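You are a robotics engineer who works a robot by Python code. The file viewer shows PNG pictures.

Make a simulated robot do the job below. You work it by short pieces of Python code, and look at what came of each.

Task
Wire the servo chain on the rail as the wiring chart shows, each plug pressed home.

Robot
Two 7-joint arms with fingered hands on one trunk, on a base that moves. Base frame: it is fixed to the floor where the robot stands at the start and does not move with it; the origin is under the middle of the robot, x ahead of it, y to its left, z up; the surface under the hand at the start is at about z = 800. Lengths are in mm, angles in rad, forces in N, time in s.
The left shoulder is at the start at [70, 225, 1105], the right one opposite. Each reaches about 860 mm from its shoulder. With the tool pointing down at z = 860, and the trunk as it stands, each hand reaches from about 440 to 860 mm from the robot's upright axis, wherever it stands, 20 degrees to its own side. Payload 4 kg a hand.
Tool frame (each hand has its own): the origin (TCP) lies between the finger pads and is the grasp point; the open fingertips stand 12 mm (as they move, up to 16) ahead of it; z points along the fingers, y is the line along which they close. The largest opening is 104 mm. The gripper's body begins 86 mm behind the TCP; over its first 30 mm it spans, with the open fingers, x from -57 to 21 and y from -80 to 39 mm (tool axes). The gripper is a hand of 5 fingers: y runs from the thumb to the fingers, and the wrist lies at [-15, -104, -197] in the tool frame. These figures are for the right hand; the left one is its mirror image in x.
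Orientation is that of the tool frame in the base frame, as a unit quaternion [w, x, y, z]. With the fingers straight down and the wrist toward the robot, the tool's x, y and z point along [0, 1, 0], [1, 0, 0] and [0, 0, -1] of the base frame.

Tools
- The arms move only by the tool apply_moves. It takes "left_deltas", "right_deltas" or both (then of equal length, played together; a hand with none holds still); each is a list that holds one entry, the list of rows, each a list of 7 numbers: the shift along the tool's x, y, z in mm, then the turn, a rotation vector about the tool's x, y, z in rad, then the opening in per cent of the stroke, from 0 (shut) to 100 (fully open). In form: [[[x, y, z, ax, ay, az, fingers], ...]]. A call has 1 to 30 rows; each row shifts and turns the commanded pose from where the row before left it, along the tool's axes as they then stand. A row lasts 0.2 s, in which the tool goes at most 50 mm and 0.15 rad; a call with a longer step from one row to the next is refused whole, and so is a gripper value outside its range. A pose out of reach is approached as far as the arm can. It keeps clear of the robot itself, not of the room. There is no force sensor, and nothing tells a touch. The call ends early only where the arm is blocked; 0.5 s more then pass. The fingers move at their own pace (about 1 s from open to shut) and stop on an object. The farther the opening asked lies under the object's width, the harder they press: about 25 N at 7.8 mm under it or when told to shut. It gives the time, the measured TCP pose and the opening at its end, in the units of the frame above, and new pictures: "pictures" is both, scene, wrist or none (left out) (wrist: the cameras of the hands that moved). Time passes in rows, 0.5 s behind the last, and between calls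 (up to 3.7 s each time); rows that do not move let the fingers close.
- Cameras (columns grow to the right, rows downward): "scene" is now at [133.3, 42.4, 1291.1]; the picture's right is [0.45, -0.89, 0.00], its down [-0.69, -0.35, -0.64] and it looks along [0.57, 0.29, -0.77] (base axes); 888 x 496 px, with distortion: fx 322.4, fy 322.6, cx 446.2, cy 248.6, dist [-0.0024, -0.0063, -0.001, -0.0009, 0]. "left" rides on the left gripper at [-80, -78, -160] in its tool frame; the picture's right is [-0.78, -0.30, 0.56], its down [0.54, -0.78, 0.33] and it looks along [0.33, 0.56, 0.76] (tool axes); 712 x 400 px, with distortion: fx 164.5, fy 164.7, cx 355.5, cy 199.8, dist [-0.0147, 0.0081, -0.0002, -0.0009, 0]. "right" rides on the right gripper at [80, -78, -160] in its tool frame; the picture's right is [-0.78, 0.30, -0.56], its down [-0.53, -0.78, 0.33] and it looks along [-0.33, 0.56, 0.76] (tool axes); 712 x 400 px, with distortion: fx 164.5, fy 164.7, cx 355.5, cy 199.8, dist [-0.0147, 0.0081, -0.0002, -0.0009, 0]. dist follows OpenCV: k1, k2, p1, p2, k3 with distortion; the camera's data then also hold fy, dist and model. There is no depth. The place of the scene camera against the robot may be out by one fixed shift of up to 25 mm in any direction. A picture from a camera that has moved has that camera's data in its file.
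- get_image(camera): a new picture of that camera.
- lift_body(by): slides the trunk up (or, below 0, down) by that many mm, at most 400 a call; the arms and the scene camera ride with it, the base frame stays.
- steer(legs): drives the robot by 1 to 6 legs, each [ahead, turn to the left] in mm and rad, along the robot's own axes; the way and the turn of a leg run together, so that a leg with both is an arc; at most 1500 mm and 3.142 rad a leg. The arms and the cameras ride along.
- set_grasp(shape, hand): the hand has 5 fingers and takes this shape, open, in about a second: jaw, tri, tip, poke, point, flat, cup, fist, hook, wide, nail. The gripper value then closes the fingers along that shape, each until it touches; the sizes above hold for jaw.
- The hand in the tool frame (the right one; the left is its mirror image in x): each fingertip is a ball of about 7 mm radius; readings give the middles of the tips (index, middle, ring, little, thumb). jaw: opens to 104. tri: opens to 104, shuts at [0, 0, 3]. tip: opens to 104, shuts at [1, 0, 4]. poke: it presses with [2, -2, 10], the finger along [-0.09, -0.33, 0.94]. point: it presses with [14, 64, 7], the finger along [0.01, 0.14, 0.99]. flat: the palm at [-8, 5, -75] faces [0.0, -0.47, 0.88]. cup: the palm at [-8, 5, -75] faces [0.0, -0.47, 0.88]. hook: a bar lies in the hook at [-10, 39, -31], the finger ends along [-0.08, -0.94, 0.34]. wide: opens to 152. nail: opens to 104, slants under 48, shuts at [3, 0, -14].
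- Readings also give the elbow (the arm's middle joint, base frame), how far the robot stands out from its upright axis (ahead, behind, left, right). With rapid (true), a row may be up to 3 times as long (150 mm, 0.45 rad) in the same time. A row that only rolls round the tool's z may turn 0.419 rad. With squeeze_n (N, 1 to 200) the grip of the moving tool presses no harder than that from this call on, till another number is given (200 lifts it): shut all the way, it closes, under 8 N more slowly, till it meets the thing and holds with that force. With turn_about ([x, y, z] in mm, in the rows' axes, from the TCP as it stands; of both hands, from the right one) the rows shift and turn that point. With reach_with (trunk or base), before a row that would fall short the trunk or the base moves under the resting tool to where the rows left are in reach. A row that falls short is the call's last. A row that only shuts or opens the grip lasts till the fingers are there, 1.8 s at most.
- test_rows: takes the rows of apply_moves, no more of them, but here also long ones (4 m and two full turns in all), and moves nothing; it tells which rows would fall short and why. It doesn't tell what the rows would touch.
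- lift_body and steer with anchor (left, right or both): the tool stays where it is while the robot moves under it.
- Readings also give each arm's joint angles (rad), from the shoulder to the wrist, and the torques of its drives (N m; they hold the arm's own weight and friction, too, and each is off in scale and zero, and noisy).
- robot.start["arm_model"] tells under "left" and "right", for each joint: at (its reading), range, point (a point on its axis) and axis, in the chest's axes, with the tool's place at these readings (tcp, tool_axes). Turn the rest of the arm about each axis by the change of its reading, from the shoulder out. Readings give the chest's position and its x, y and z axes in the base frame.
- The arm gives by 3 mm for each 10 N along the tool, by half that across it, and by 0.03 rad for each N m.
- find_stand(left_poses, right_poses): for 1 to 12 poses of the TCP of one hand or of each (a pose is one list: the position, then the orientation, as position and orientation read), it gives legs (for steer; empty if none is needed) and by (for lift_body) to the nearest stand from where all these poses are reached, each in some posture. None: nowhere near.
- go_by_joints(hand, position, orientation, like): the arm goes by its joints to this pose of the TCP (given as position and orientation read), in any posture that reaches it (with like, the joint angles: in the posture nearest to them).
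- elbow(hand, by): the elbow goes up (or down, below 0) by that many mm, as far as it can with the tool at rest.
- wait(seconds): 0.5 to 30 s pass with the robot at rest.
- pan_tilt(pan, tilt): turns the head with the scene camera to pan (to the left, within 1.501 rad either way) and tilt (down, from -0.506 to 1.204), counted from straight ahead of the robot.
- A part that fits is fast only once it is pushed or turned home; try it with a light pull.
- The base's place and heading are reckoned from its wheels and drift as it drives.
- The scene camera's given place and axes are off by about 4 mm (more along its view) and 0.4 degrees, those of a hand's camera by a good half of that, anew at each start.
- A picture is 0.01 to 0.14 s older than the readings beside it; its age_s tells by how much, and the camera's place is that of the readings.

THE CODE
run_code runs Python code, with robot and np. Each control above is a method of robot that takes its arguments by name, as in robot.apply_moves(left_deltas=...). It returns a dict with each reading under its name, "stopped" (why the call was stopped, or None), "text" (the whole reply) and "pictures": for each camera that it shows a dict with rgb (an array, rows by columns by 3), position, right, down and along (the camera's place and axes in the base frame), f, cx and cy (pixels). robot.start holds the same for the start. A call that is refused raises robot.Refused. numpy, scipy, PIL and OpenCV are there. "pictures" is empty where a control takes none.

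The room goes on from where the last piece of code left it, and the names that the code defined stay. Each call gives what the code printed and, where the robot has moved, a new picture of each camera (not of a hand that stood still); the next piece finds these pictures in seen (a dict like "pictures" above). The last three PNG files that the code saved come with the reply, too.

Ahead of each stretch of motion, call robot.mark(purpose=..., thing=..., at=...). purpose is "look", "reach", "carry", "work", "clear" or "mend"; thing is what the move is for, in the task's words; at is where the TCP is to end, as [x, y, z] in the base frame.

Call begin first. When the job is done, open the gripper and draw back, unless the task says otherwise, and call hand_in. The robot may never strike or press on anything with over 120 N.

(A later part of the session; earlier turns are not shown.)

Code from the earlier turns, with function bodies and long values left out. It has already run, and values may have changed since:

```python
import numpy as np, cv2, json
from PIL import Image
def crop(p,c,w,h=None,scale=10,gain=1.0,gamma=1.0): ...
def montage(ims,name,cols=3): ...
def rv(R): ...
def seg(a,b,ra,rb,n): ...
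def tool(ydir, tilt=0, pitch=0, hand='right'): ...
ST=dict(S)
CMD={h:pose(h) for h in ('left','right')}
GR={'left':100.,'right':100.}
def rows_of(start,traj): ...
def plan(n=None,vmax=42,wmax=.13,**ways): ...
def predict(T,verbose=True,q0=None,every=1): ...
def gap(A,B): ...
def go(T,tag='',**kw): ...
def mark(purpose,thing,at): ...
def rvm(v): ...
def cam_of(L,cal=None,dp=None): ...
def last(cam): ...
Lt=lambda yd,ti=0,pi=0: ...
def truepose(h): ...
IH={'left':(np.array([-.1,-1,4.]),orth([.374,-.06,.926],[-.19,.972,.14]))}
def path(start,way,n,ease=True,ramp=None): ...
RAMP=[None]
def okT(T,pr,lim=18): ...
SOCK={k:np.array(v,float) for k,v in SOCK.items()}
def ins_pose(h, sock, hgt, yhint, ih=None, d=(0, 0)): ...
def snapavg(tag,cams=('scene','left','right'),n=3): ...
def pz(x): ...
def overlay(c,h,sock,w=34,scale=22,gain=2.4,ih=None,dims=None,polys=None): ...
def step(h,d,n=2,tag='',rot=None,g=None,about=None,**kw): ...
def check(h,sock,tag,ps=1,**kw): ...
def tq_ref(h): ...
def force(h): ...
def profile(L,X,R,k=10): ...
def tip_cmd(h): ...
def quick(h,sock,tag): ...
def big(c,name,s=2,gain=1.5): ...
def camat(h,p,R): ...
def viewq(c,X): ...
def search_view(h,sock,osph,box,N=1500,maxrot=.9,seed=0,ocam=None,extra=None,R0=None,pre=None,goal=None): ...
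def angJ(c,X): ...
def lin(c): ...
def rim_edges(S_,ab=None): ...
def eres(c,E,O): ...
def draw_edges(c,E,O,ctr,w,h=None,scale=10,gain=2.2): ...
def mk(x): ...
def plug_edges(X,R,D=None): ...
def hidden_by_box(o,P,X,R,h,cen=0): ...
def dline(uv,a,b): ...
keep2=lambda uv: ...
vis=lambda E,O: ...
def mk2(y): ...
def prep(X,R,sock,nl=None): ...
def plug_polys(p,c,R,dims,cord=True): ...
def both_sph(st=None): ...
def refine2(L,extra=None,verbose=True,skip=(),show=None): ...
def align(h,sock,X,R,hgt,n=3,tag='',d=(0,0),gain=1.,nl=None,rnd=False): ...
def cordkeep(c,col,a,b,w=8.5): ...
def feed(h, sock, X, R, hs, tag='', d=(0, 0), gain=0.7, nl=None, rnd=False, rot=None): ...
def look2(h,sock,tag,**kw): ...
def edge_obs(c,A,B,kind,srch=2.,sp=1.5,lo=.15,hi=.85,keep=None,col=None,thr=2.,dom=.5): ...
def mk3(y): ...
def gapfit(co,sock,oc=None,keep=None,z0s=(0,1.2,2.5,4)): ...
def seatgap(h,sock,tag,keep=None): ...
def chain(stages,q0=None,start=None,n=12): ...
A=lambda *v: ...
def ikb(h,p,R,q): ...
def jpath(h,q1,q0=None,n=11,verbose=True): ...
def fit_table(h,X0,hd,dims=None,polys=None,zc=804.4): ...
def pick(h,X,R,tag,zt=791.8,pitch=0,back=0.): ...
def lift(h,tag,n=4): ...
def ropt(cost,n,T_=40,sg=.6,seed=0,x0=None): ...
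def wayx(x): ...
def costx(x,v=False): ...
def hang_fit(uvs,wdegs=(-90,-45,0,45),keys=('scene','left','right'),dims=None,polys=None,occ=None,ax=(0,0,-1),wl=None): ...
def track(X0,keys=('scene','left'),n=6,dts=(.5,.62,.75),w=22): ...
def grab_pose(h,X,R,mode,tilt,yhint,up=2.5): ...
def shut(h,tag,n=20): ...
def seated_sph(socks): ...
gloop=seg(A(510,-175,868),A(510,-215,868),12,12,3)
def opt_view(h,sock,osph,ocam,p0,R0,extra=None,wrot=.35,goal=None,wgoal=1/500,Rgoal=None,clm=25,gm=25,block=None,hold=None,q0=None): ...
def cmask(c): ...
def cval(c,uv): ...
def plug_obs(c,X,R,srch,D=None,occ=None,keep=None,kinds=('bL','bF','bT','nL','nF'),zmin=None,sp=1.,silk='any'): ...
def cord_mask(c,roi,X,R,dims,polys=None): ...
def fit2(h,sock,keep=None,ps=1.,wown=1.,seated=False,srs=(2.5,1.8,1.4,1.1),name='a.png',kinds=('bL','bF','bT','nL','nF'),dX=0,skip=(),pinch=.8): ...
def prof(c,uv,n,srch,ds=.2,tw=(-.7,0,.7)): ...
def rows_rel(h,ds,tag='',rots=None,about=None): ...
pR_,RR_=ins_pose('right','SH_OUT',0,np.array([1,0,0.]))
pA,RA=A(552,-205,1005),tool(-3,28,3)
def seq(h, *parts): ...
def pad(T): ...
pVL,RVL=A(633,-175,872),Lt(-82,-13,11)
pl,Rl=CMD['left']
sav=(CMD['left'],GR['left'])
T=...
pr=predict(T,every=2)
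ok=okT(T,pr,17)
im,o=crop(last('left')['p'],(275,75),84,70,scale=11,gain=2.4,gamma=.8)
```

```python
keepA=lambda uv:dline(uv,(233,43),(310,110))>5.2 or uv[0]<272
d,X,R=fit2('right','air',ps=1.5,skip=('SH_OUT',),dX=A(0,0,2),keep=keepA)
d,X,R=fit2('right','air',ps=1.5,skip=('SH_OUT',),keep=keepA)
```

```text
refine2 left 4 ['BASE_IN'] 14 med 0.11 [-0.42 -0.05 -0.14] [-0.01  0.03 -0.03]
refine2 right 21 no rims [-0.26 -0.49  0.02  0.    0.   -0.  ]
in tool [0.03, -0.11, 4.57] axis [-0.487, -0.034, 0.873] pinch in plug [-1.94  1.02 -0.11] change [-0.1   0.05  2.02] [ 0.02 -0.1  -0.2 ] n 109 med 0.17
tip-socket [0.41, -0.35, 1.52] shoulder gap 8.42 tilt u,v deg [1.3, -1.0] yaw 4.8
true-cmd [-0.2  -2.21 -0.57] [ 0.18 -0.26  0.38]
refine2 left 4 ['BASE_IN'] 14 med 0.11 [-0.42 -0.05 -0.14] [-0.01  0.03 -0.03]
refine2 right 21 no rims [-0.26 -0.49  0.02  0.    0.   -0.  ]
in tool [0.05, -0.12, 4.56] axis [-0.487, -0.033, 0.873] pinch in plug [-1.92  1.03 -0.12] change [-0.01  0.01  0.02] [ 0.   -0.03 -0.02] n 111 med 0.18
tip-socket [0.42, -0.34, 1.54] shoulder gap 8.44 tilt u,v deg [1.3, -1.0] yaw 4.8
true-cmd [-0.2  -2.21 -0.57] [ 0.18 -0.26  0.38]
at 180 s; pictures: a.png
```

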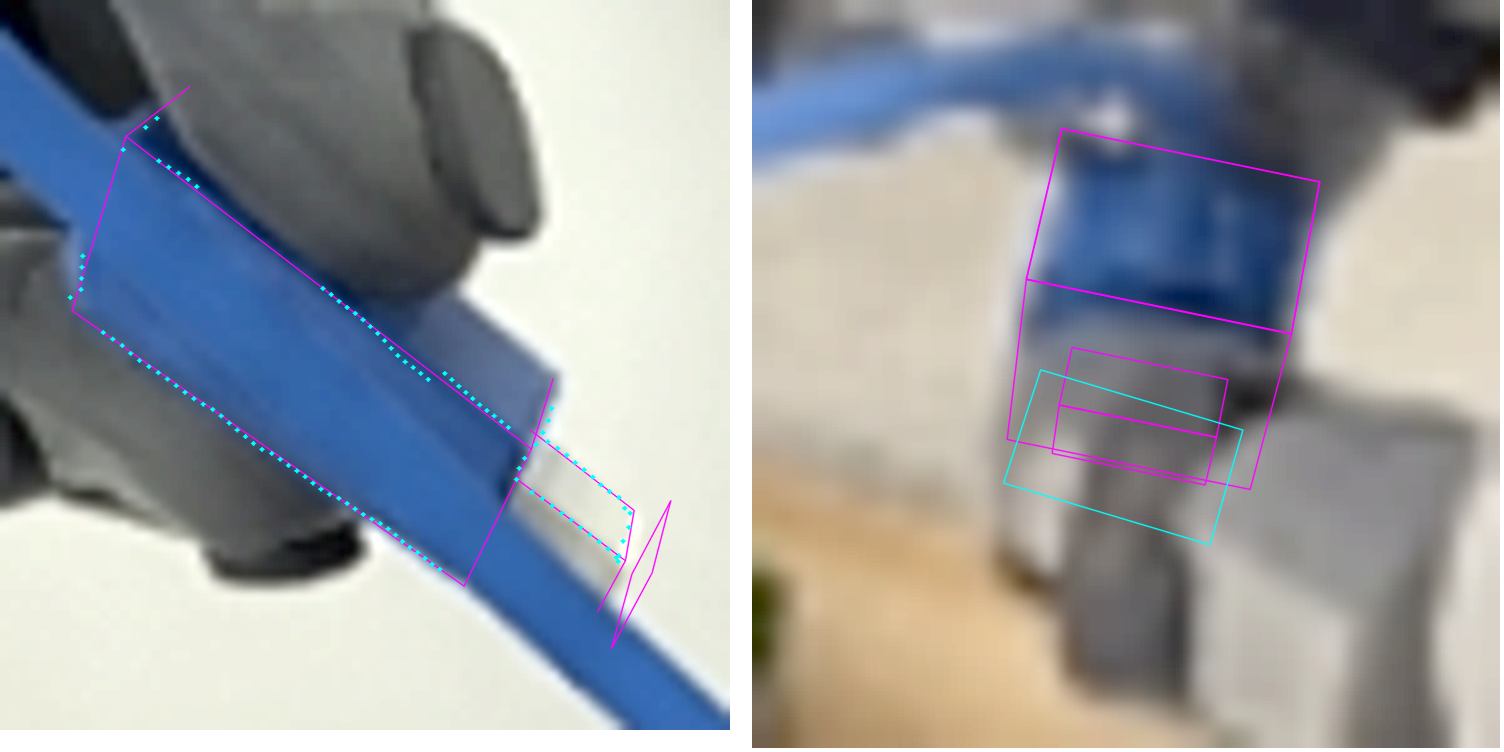

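```python
IHA=IH['right'];off=A(0,-1.2,.8)
pH,RH=ins_pose('right','SH_OUT',12,np.array([1,0,0.]));RAMP[0]=3
T=plan(right=[(A(560,-243,960),RH,0),(pH-off+[-3,-1,28],RH,0),(pH-off,RH,0)],vmax=26);pr=predict(T,every=2)
print([int(gap(r[1],np.r_[seated_sph(['SH_IN']),gloop])) for r in pr['right']])
if okT(T,pr,18):
    go(T,'b16');snapavg('b16',('left','right'),4);big(last('left')['p'],'b.png');d,X,R=fit2('right','SH_OUT',ps=.5)
```

```text
r 0 [ 552. -211. 1000.] ok elb [ 123. -306. 1145.] arm 74 rwall hand 79 cyc -0.35 0.73 0.09 2.08 1.13 -0.93 0.12
r 2 [ 557. -237.  973.] ok elb [ 126. -303. 1141.] arm 56 rwall hand 57 rwall -0.33 0.72 0.09 1.97 1.18 -0.89 0.05
r 4 [ 569. -251.  934.] ok elb [ 140. -297. 1130.] arm 43 rwall hand 45 rwall -0.27 0.68 0.03 1.81 1.20 -0.84 -0.05
r 6 [ 581. -255.  892.] ok elb [ 160. -287. 1116.] arm 39 rwall hand 40 rwall -0.20 0.63 -0.03 1.65 1.24 -0.79 -0.18
r 8 [ 584. -254.  870.] ok elb [ 167. -280. 1109.] arm 40 rwall hand 41 rwall -0.17 0.60 -0.06 1.58 1.26 -0.77 -0.25
[108, 96, 79, 62, 45, 27, 13, 10, 11]
min clearance 39 rwall
['every row is in reach']
right err [-0.03 -1.77  0.04] deg [ 0.11 -0.02  0.17]
t 182.8 chest [ 227.82  128.04 1382.1 ] head -14.3
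right p [ 583.5  -256.16  869.9 ] open 7.1 elbow [ 167.34 -282.45 1111.4 ] q -0.17 0.60 -0.06 1.57 1.27 -0.76 -0.26 arm 40 rwall hand 38 rwall
refine2 left 4 ['BASE_IN', 'SH_OUT'] 19 med 0.18 [-0.34  0.19 -0.1 ] [-0.    0.05 -0.08]
refine2 right 14 ['BUS', 'BASE_IN'] 19 med 0.16 [-0.5  -0.11  0.27] [ 0.1   0.1  -0.07]
in tool [-0.46, -0.53, 5.14] axis [-0.469, -0.043, 0.882] pinch in plug [-3.07  0.12 -0.28] change [-0.4  -0.11 -0.77] [ 1.23  0.42 -0.53] n 21 med 0.17
tip-socket [-0.32, 0.76, 10.1] shoulder gap 17.00 tilt u,v deg [-0.5, 1.5] yaw -0.2
true-cmd [ 0.24 -0.82 -0.35] [0.26 0.04 0.3 ]
at 183 s; pictures: scene, right, b.png, a.png
```

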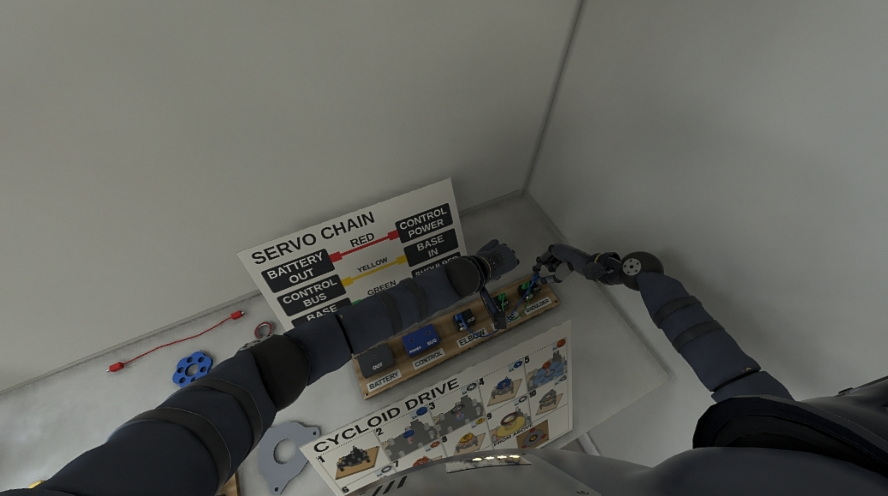

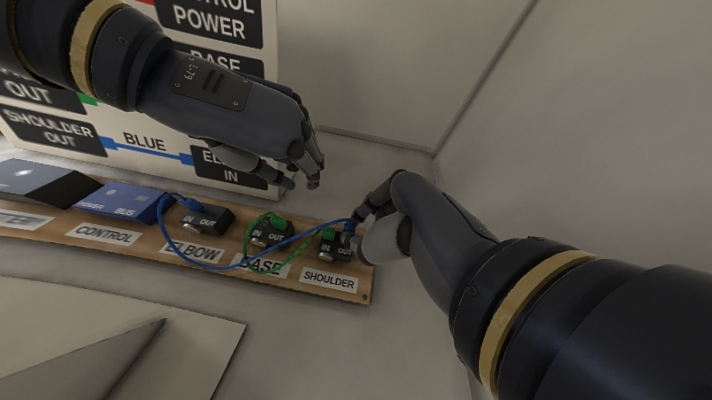

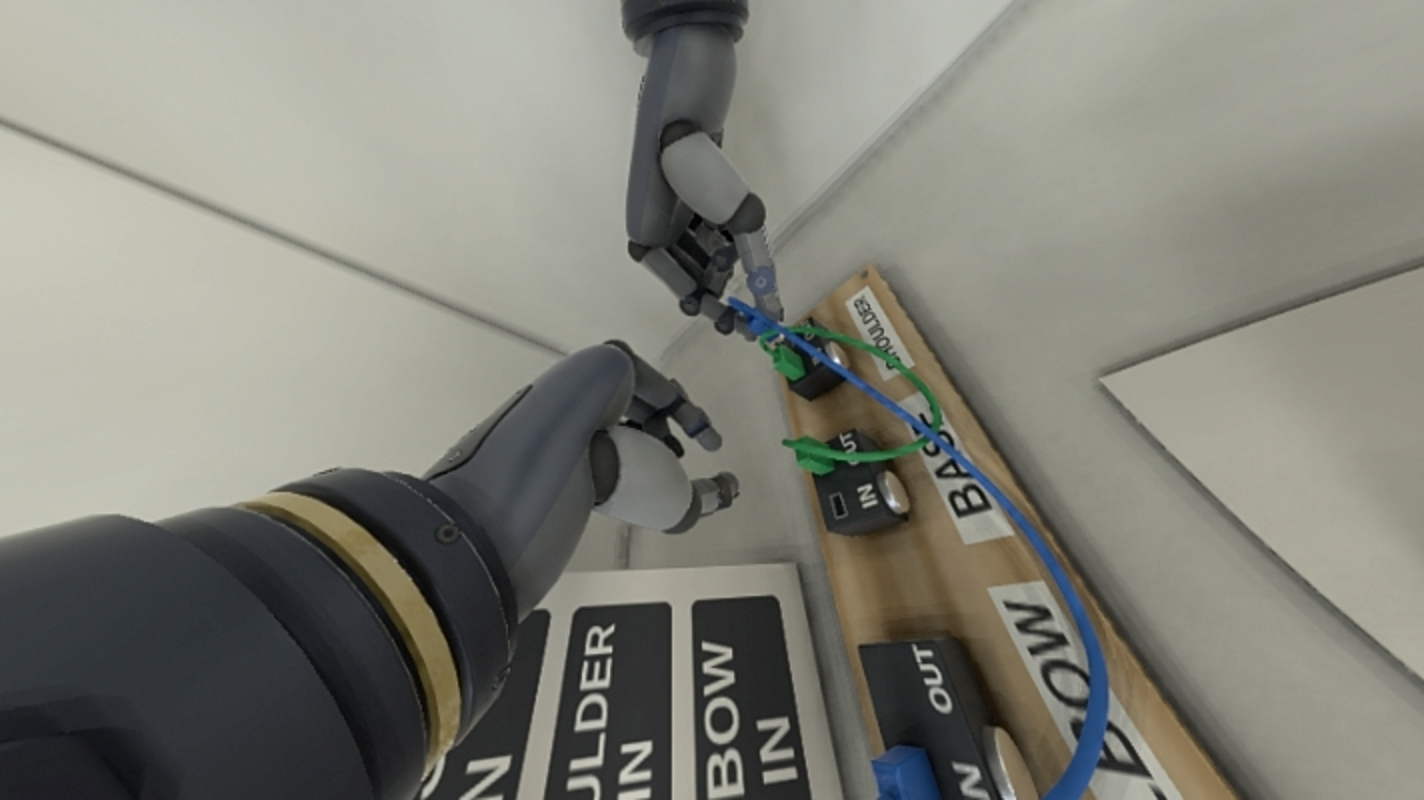

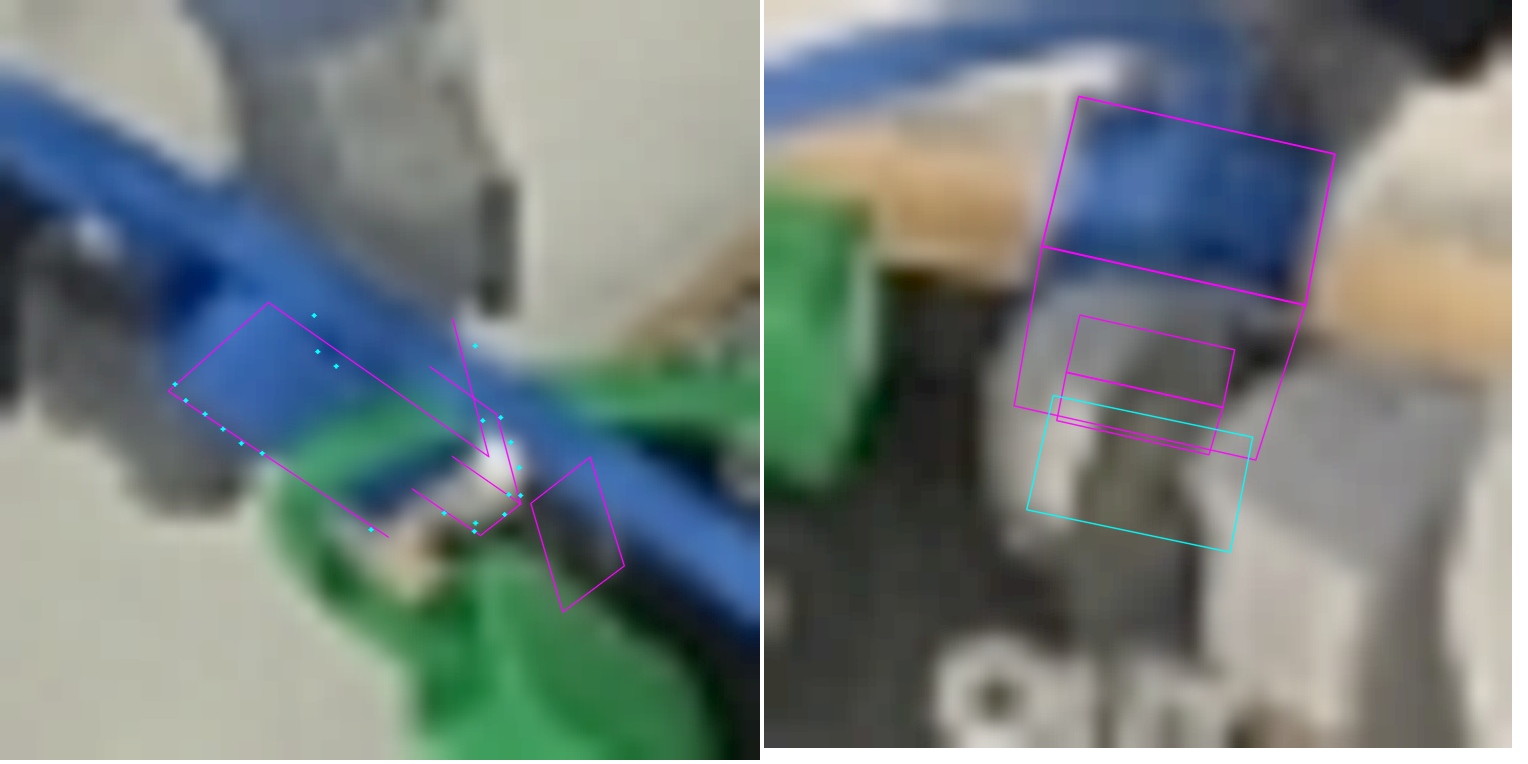

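```python
def cur_plug(h,ih=None):
    ih=ih or IH[h];pt,Rt=truepose(h);return pt+Rt@ih[0],Rt@ih[1]
def mix(a,b,w): return (a[0]*(1-w)+b[0]*w,rvm(rv(b[1]@a[1].T)*w)@a[1])
IH['right']=IHA;prep(*cur_plug('right'),'SH_OUT')
d,X,R=fit2('right','SH_OUT',ps=.5,skip=('SH_OUT',),name='b.png')
IH['right']=mix(IHA,IH['right'],.4);IHA2=IH['right'];X,R=cur_plug('right');prep(X,R,'SH_OUT')
mark('work','blue plug into SHOULDER OUT',CMD['right'][0]-[0,0,17])
align('right','SH_OUT',X,R,1.5,3,'mouthSO',gain=.8)
snapavg('mouthSO',('left','right'),4);tq_ref('right')
d,X,R=fit2('right','SH_OUT',ps=.5,skip=('SH_OUT',));prep(*cur_plug('right',IHA2),'SH_OUT')
```

```text
tip-socket [0.21, 0.48, 10.86] shoulder gap 17.76 tilt u,v deg [-0.0, 0.3] yaw 0.3
refine2 left 4 ['BASE_IN'] 14 med 0.16 [-0.33  0.12 -0.15] [-0.02  0.04 -0.03]
refine2 right 14 ['BUS', 'BASE_IN'] 19 med 0.16 [-0.5  -0.11  0.27] [ 0.1   0.1  -0.07]
in tool [-0.47, -0.47, 5.12] axis [-0.47, -0.037, 0.882] pinch in plug [-3.06  0.1  -0.25] change [-0.35 -0.13 -0.76] [ 1.11  0.05 -0.76] n 21 med 0.21
tip-socket [-0.15, 0.7, 10.11] shoulder gap 17.00 tilt u,v deg [-0.1, 1.4] yaw -0.5
true-cmd [ 0.24 -0.82 -0.35] [0.26 0.04 0.3 ]
tip-socket [0.07, 0.57, 10.56] shoulder gap 17.46 tilt u,v deg [-0.1, 0.7] yaw -0.0
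align rot [-0.56 -0.05  0.01] shift [-0.07 -0.57 -9.06]
step right [-0.07 -0.57 -9.06] read err [-0.51 -2.19 -0.82] open 7.1 tq [4.67, 8.56, 5.71, 6.01, 0.27, 0.45, -0.2]
refine2 left 4 ['BASE_IN'] 14 med 0.13 [-0.31  0.08 -0.11] [-0.02  0.04 -0.03]
refine2 right 17 ['BUS', 'BASE_IN'] 22 med 0.31 [1.05 0.83 0.61] [0.01 0.12 0.  ]
in tool [-0.52, -0.57, 4.36] axis [-0.486, -0.032, 0.874] pinch in plug [-2.42 -0.24 -0.43] change [-0.38 -0.47  0.19] [-0.36 -0.13 -0.73] n 23 med 0.18
tip-socket [-0.27, -0.55, 1.52] shoulder gap 8.42 tilt u,v deg [0.3, -0.3] yaw -0.8
true-cmd [ 0.25 -0.74 -0.51] [ 0.13 -0.13  0.25]
tip-socket [0.07, 0.03, 1.33] shoulder gap 8.23 tilt u,v deg [0.2, 0.0] yaw -0.0
at 184 s; pictures: scene, right, b.png, a.png
```

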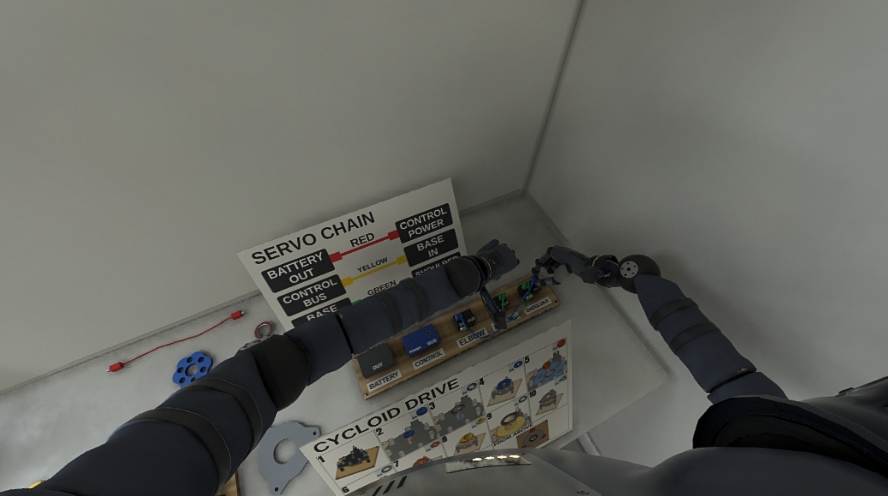

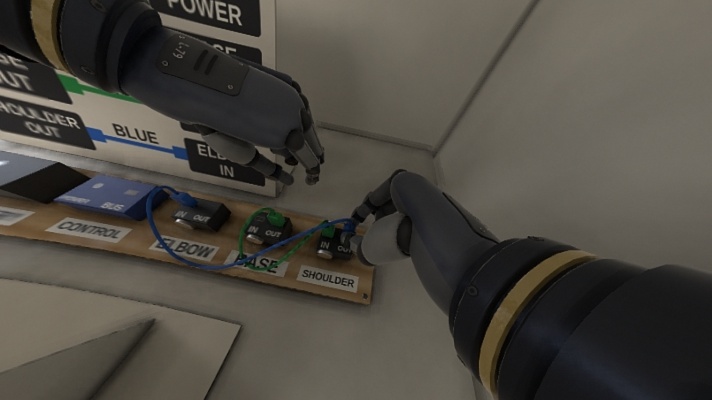

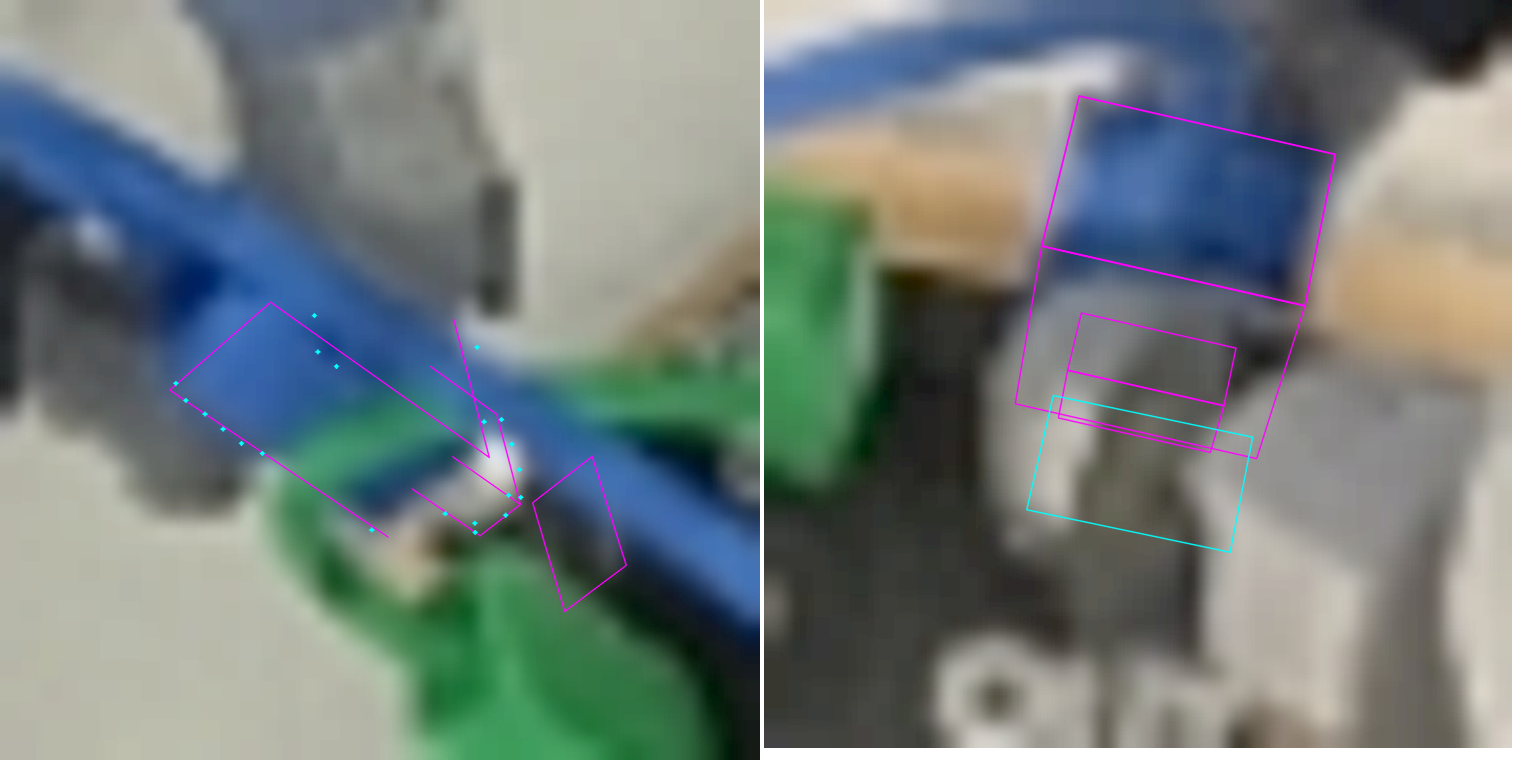

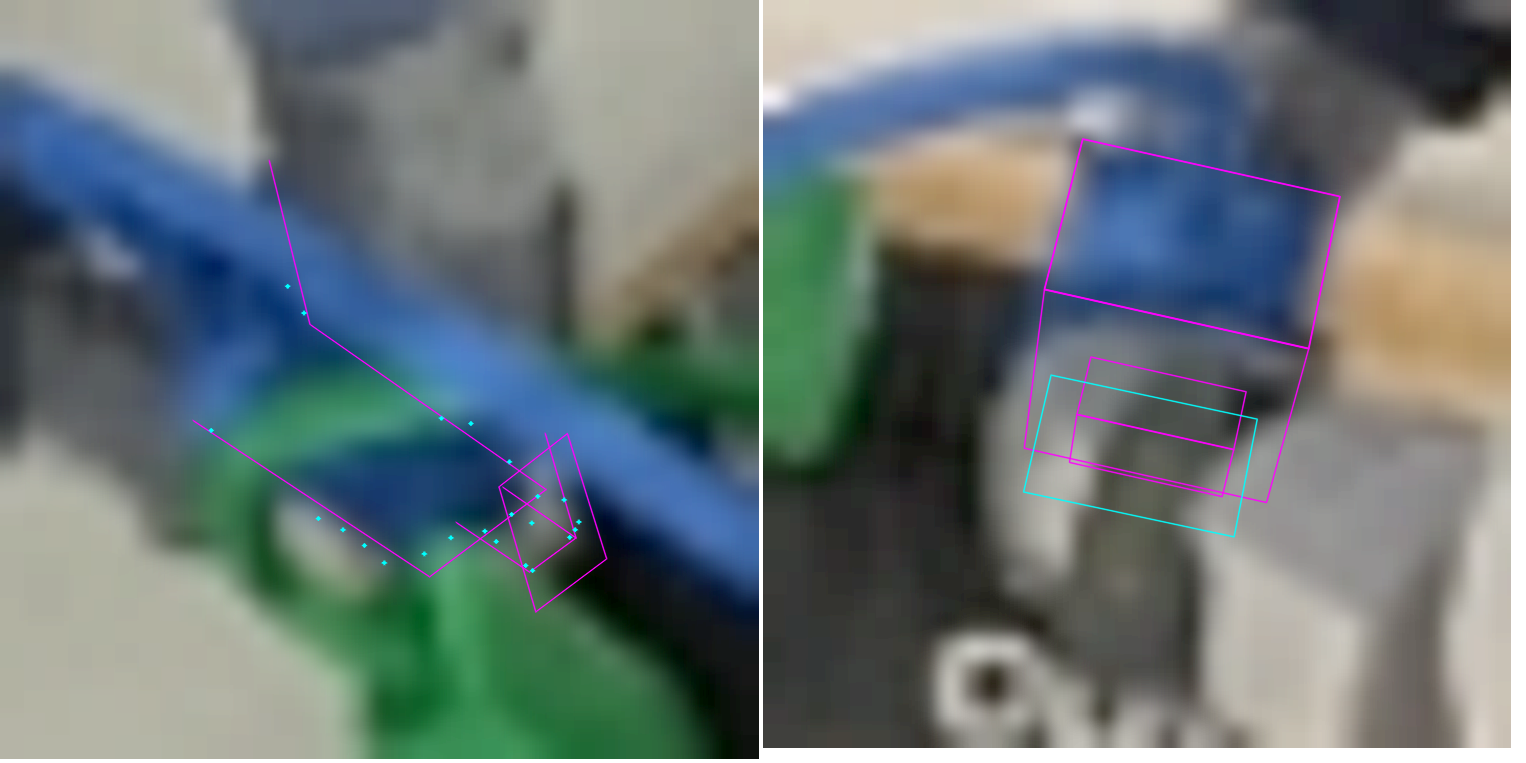

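```python
IH['right']=mix(IHA2,IH['right'],.4);IHA3=IH['right']
def depth(h,sock,tag,ih):
    snapavg(tag,('left','right'),3);refine2(last(h),None,False,skip=(sock,));X,R=cur_plug(h,ih);prep(X,R,sock);print('true-cmd',truepose(h)[0]-CMD[h][0],ST[h+'_fingertips'][0],ST[h+'_fingertips'][4]);return force(h)
rows_rel('right',[A(.1,.25,-1.2),A(.1,.25,-2.6),A(-.3,.5,-4.3),A(-.8,.8,-6.4),A(-1.1,1.,-8.8)],'inSO')
depth('right','SH_OUT','inSO',IHA3);d,X,R=fit2('right','SH_OUT',ps=.8,skip=('SH_OUT',),seated=True,dX=A(0,0,1))
```

```text
tip-socket [0.1, -0.82, -1.75] shoulder gap 5.15 tilt u,v deg [0.6, -0.2] yaw -0.5
true-cmd [ 1.35 -2.32  5.14] [0.2, 8.8, 2.9] [1.6, -9.0, 1.9]
force by hand [  1.27   2.75 -10.53]
refine2 left 4 ['BASE_IN'] 14 med 0.07 [-0.34  0.17 -0.1 ] [-0.02  0.04 -0.03]
refine2 right 15 ['BUS', 'BASE_IN'] 23 med 0.19 [-0.08  0.02 -0.36] [-0.05  0.12  0.02]
in tool [-0.5, -0.51, 4.43] axis [-0.503, -0.049, 0.863] pinch in plug [-2.47 -0.15 -0.31] change [-0.16 -0.24  0.06] [-1.25  1.03 -0.52] n 16 med 0.48
tip-socket [-0.38, -1.45, -1.68] shoulder gap 5.22 tilt u,v deg [-0.4, -1.5] yaw -1.0
true-cmd [ 1.35 -2.32  5.14] [ 0.06 -0.54  0.11]
at 185 s; pictures: scene, right, a.png
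```

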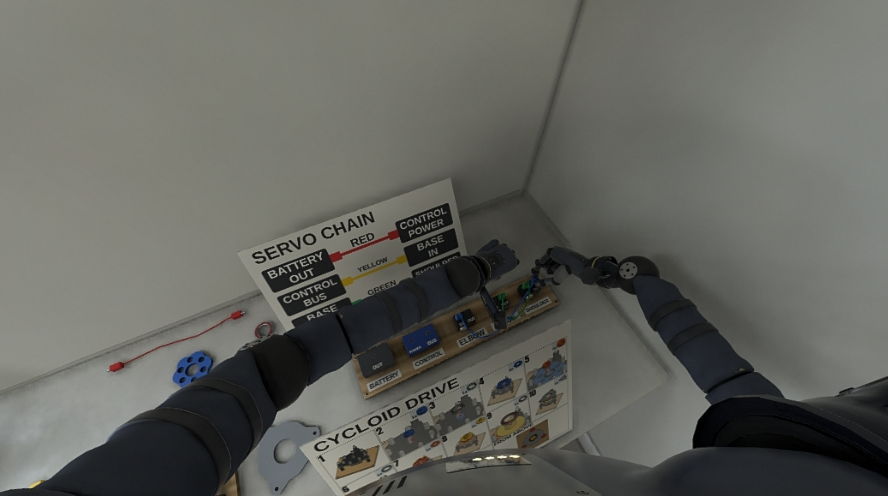

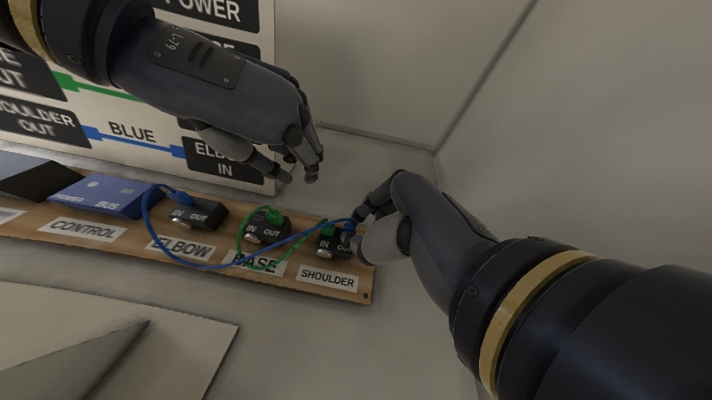

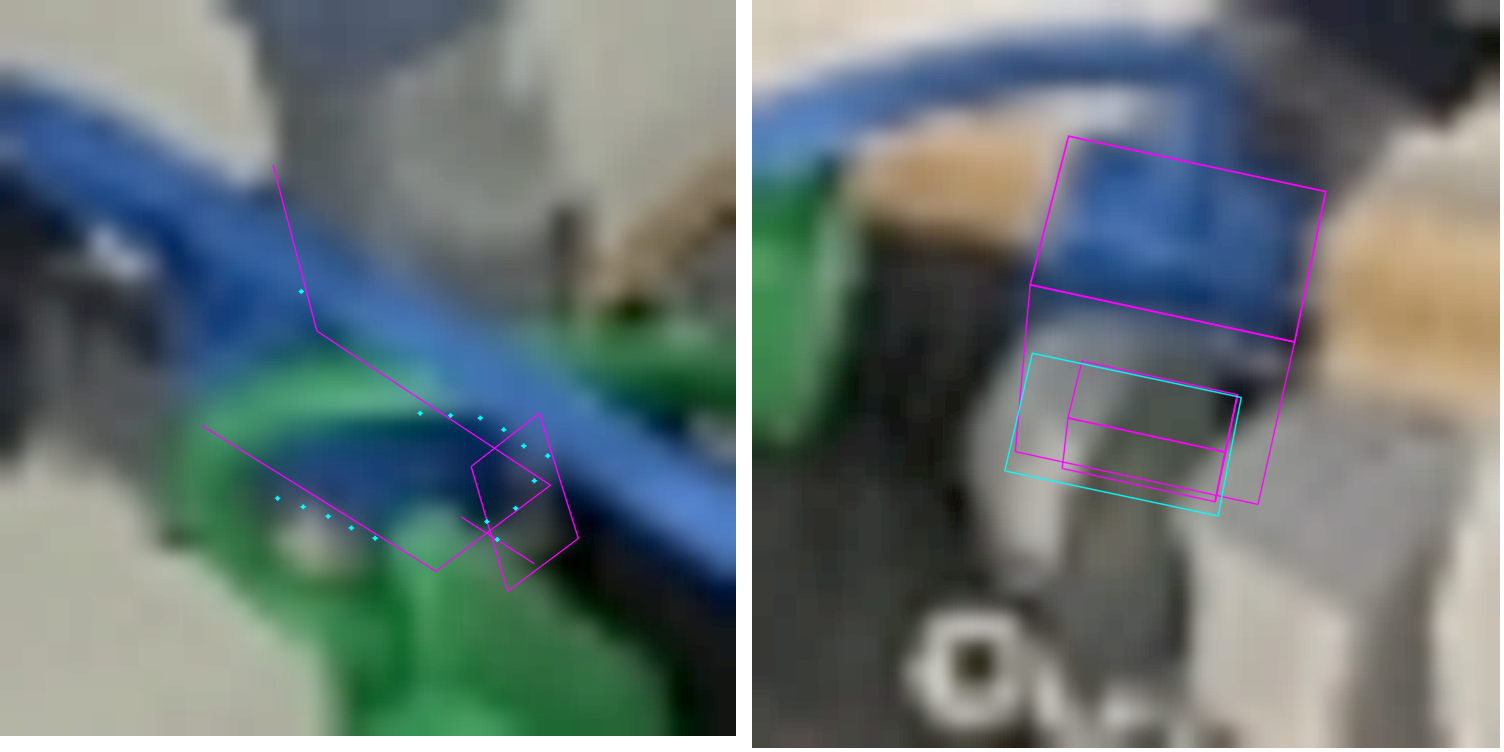

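```python
ab=SOCK['SH_OUT']-(truepose('right')[0]-CMD['right'][0])
rows_rel('right',[A(0,.9,0),A(0,1.6,-.3),A(0,1.6,-.8),A(0,1.6,-1.4),A(0,1.6,-2)],'inSO2',rots=[[0,0,1],[0,0,2.5],[0,0,0],[0,0,-2],[0,0,0]],about=ab)
depth('right','SH_OUT','inSO2',IHA3)
montage([overlay(refine2(last('left'),None,False,skip=('SH_OUT',)),'right','SH_OUT',ih=IHA3),overlay(cam_of(last('right')),'right','SH_OUT',ih=IHA3)],'a.png',2)
```

```text
tip-socket [0.81, -0.59, -2.23] shoulder gap 4.67 tilt u,v deg [0.5, 0.2] yaw -0.6
true-cmd [ 2.08 -3.84  6.64] [0.4, 8.2, 3.3] [1.6, -9.0, 1.9]
force by hand [  3.04   3.61 -13.45]
at 187 s; pictures: scene, a.png
```

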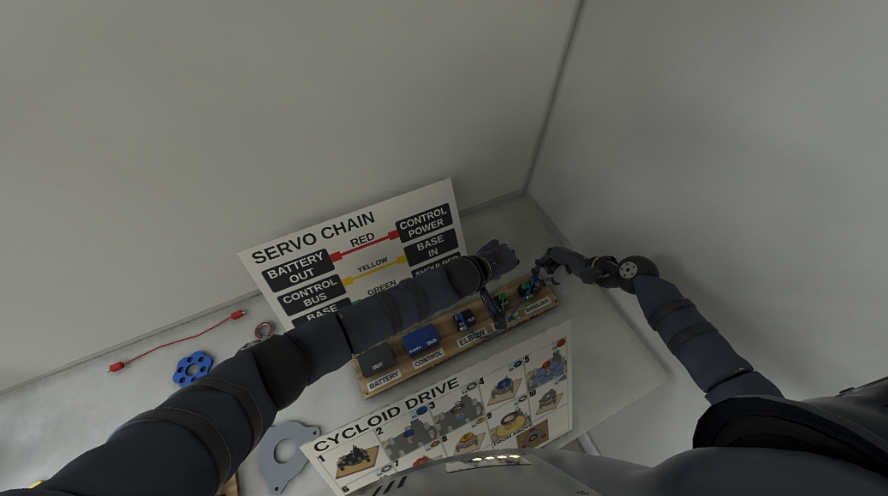

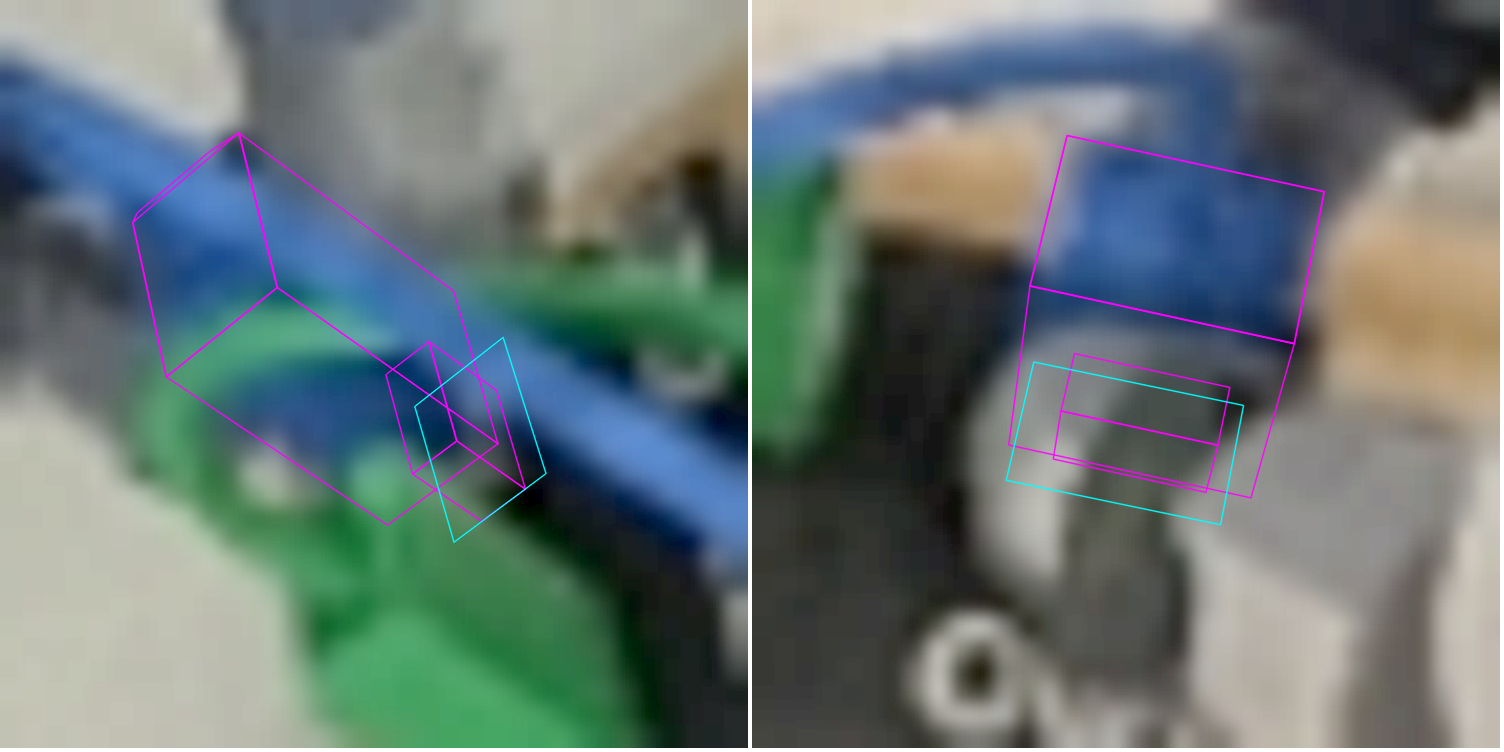

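```python
ab=SOCK['SH_OUT']-(truepose('right')[0]-CMD['right'][0])
b=A(0,-1.5,4.2);ds=[b*.5,b];rots=[[0,0,0]]*2
for i in range(1,9):
    a=2*np.pi*i/8;ds.append(b+A(-.7*np.sin(a),.7*(np.cos(a)-1)*.5,-.35*i));rots.append([0,0,-4.5*np.sin(a)])
rows_rel('right',ds,'inSO3',rots=rots,about=ab)
depth('right','SH_OUT','inSO3',IHA3)
montage([overlay(refine2(last('left'),None,False,skip=('SH_OUT',)),'right','SH_OUT',ih=IHA3),overlay(cam_of(last('right')),'right','SH_OUT',ih=IHA3)],'a.png',2)
```

```text
tip-socket [0.26, 0.17, -2.96] shoulder gap 3.94 tilt u,v deg [0.8, 0.0] yaw -0.0
true-cmd [ 1.46 -1.52  4.52] [0.4, 8.2, 3.3] [0.1, -9.7, 1.7]
force by hand [  3.     2.93 -10.22]
at 189 s; pictures: scene, a.png
```

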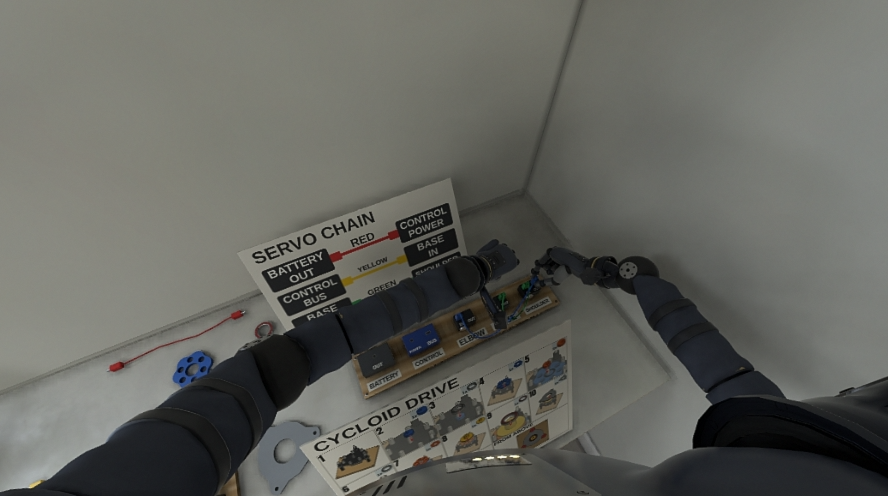

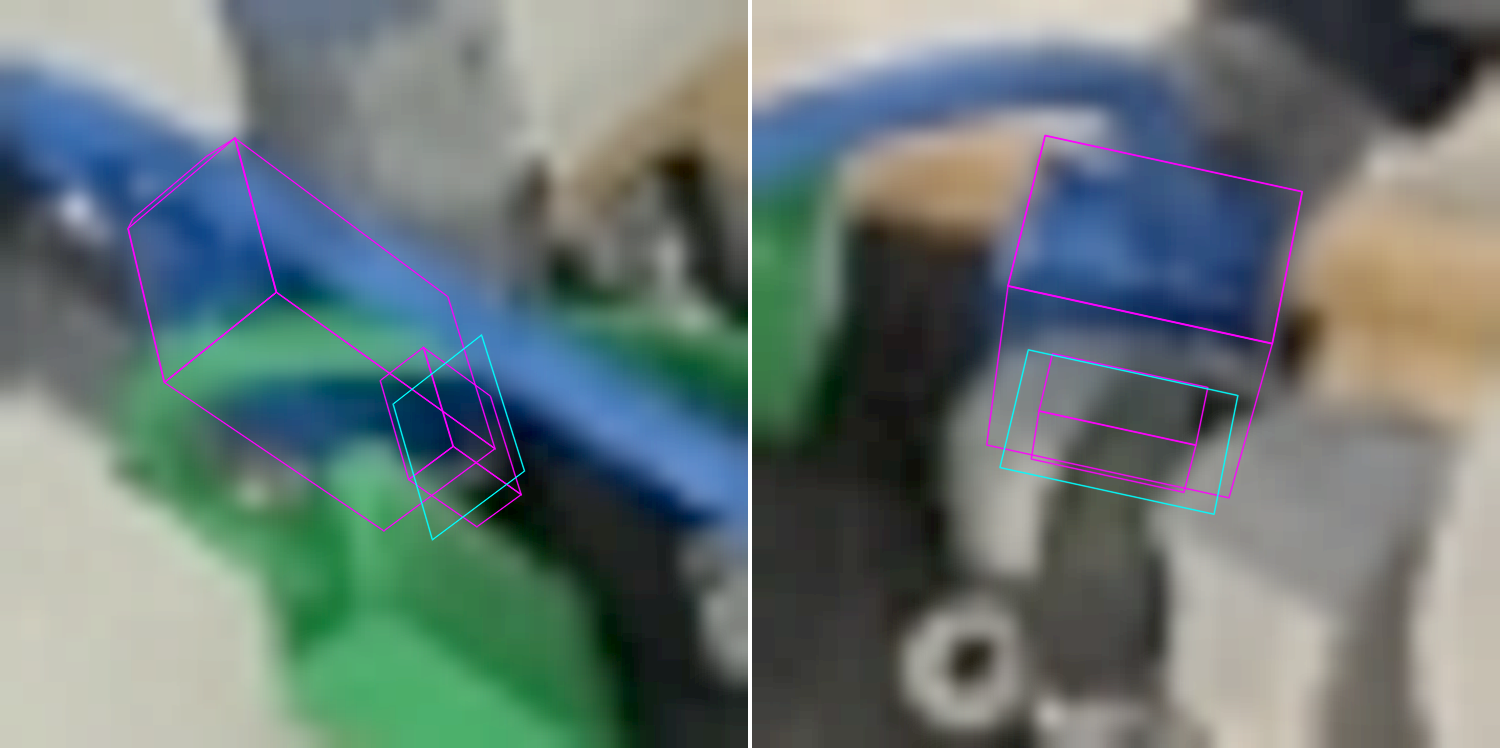

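```python
ds=[];rots=[]
for i in range(1,7):
    a=2*np.pi*i/6;ds.append(A(-.4*np.sin(a)-.06*i,0,-.9*i));rots.append([0,0,-2.5*np.sin(a)])
rows_rel('right',ds,'inSO4',rots=rots,about=SOCK['SH_OUT']-(truepose('right')[0]-CMD['right'][0]))
depth('right','SH_OUT','inSO4',IHA3)
montage([overlay(refine2(last('left'),None,False,skip=('SH_OUT',)),'right','SH_OUT',ih=IHA3),overlay(cam_of(last('right')),'right','SH_OUT',ih=IHA3)],'a.png',2)
```

```text
tip-socket [0.49, 0.04, -7.95] shoulder gap -1.05 tilt u,v deg [0.5, 0.2] yaw -0.3
true-cmd [ 2.14 -1.72  4.92] [0.4, 8.2, 3.3] [0.1, -9.7, 1.7]
force by hand [  1.82   3.46 -11.13]
at 191 s; pictures: scene, right, a.png
```

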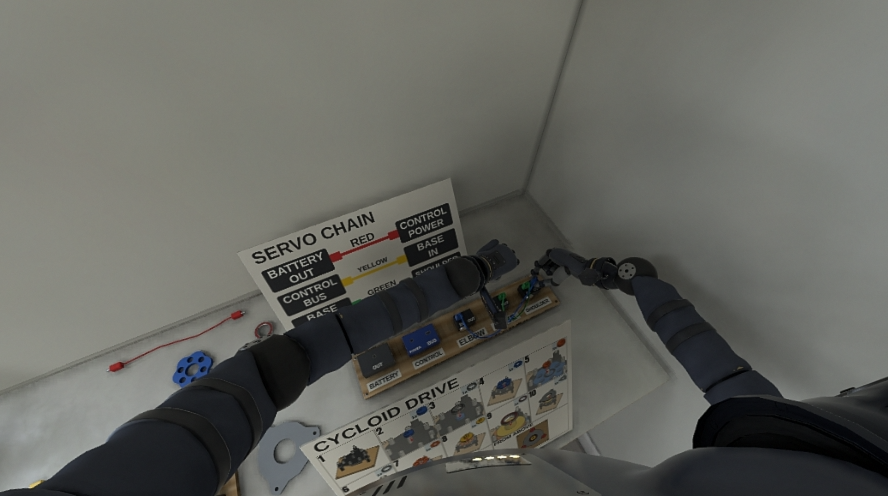

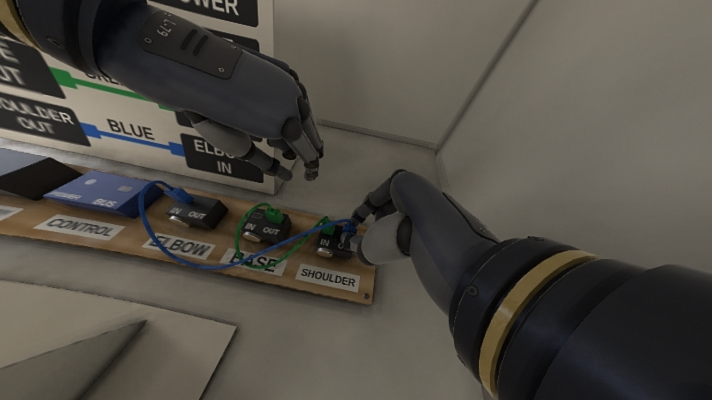

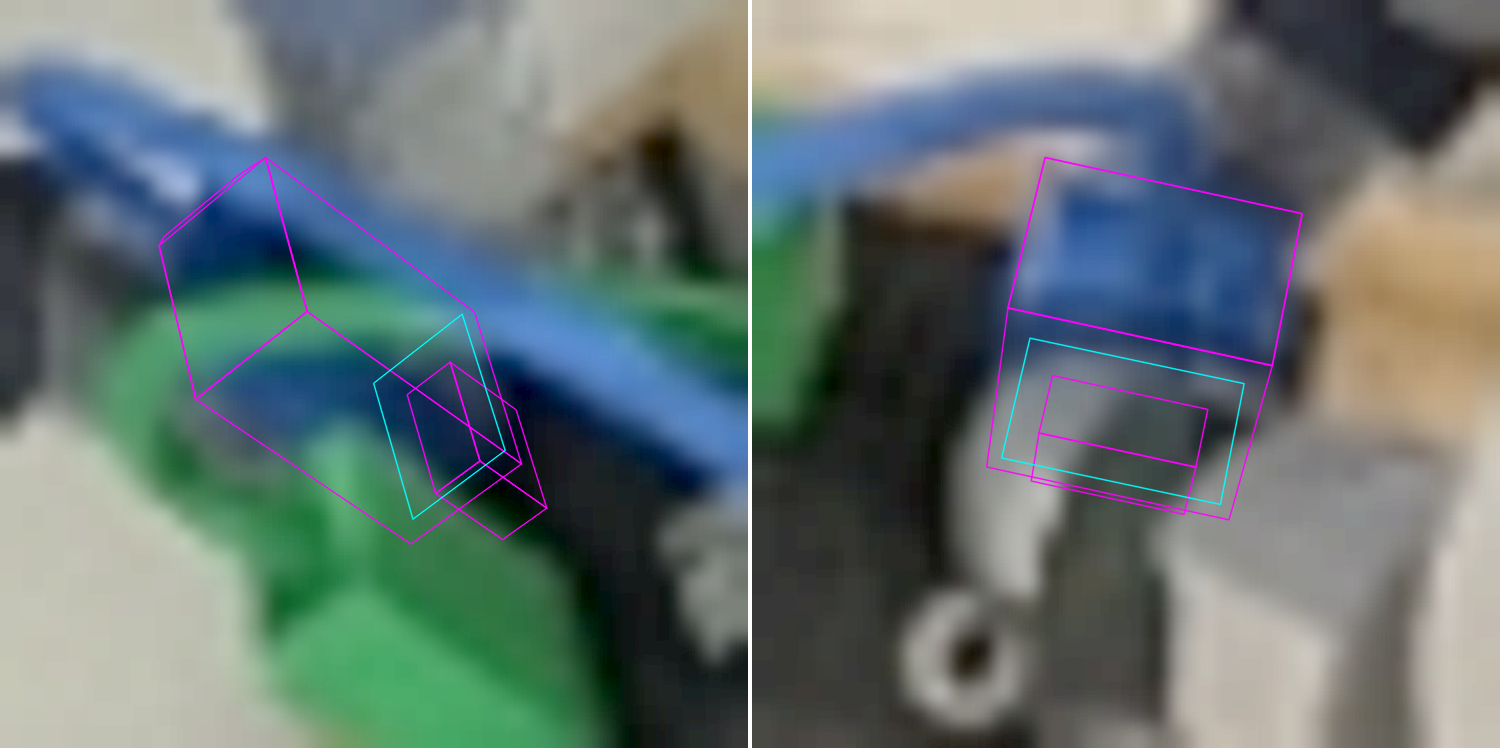

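```python
rows_rel('right',[A(-.4,.2,-1.2),A(-.8,.4,-2.4),A(-1.1,.6,-3.6)],'homeSO');depth('right','SH_OUT','homeSO',IHA3);ih=overlay(cam_of(last('right')),'right','SH_OUT',ih=IHA3)
mark('work','blue plug in SHOULDER OUT: light pull',CMD['right'][0]+[0,0,12])
step('right',[2.7,-2.1,12.6],4,'pullSO');depth('right','SH_OUT','pullSO',IHA3)
montage([ih,overlay(cam_of(last('right')),'right','SH_OUT',ih=IHA3)],'a.png',2)
```

```text
tip-socket [0.37, -0.04, -8.09] shoulder gap -1.19 tilt u,v deg [0.7, 0.1] yaw -0.3
true-cmd [ 3.04 -2.38  8.38] [0.4, 8.2, 3.3] [0.1, -9.7, 1.7]
force by hand [  4.13   4.31 -18.02]
step right [ 2.7 -2.1 12.6] read err [-0.62 -1.69  0.58] open 5.4 tq [6.84, 8.93, 6.95, 8.12, 0.96, 1.07, 0.03]
tip-socket [0.15, -0.18, -3.61] shoulder gap 3.29 tilt u,v deg [0.0, -0.1] yaw -0.2
true-cmd [ 0.4  -0.33  0.27] [0.3, 7.9, 4.1] [-0.4, -9.4, 1.7]
force by hand [ 1.05 -0.1   5.34]
at 193 s; pictures: scene, right, a.png
```

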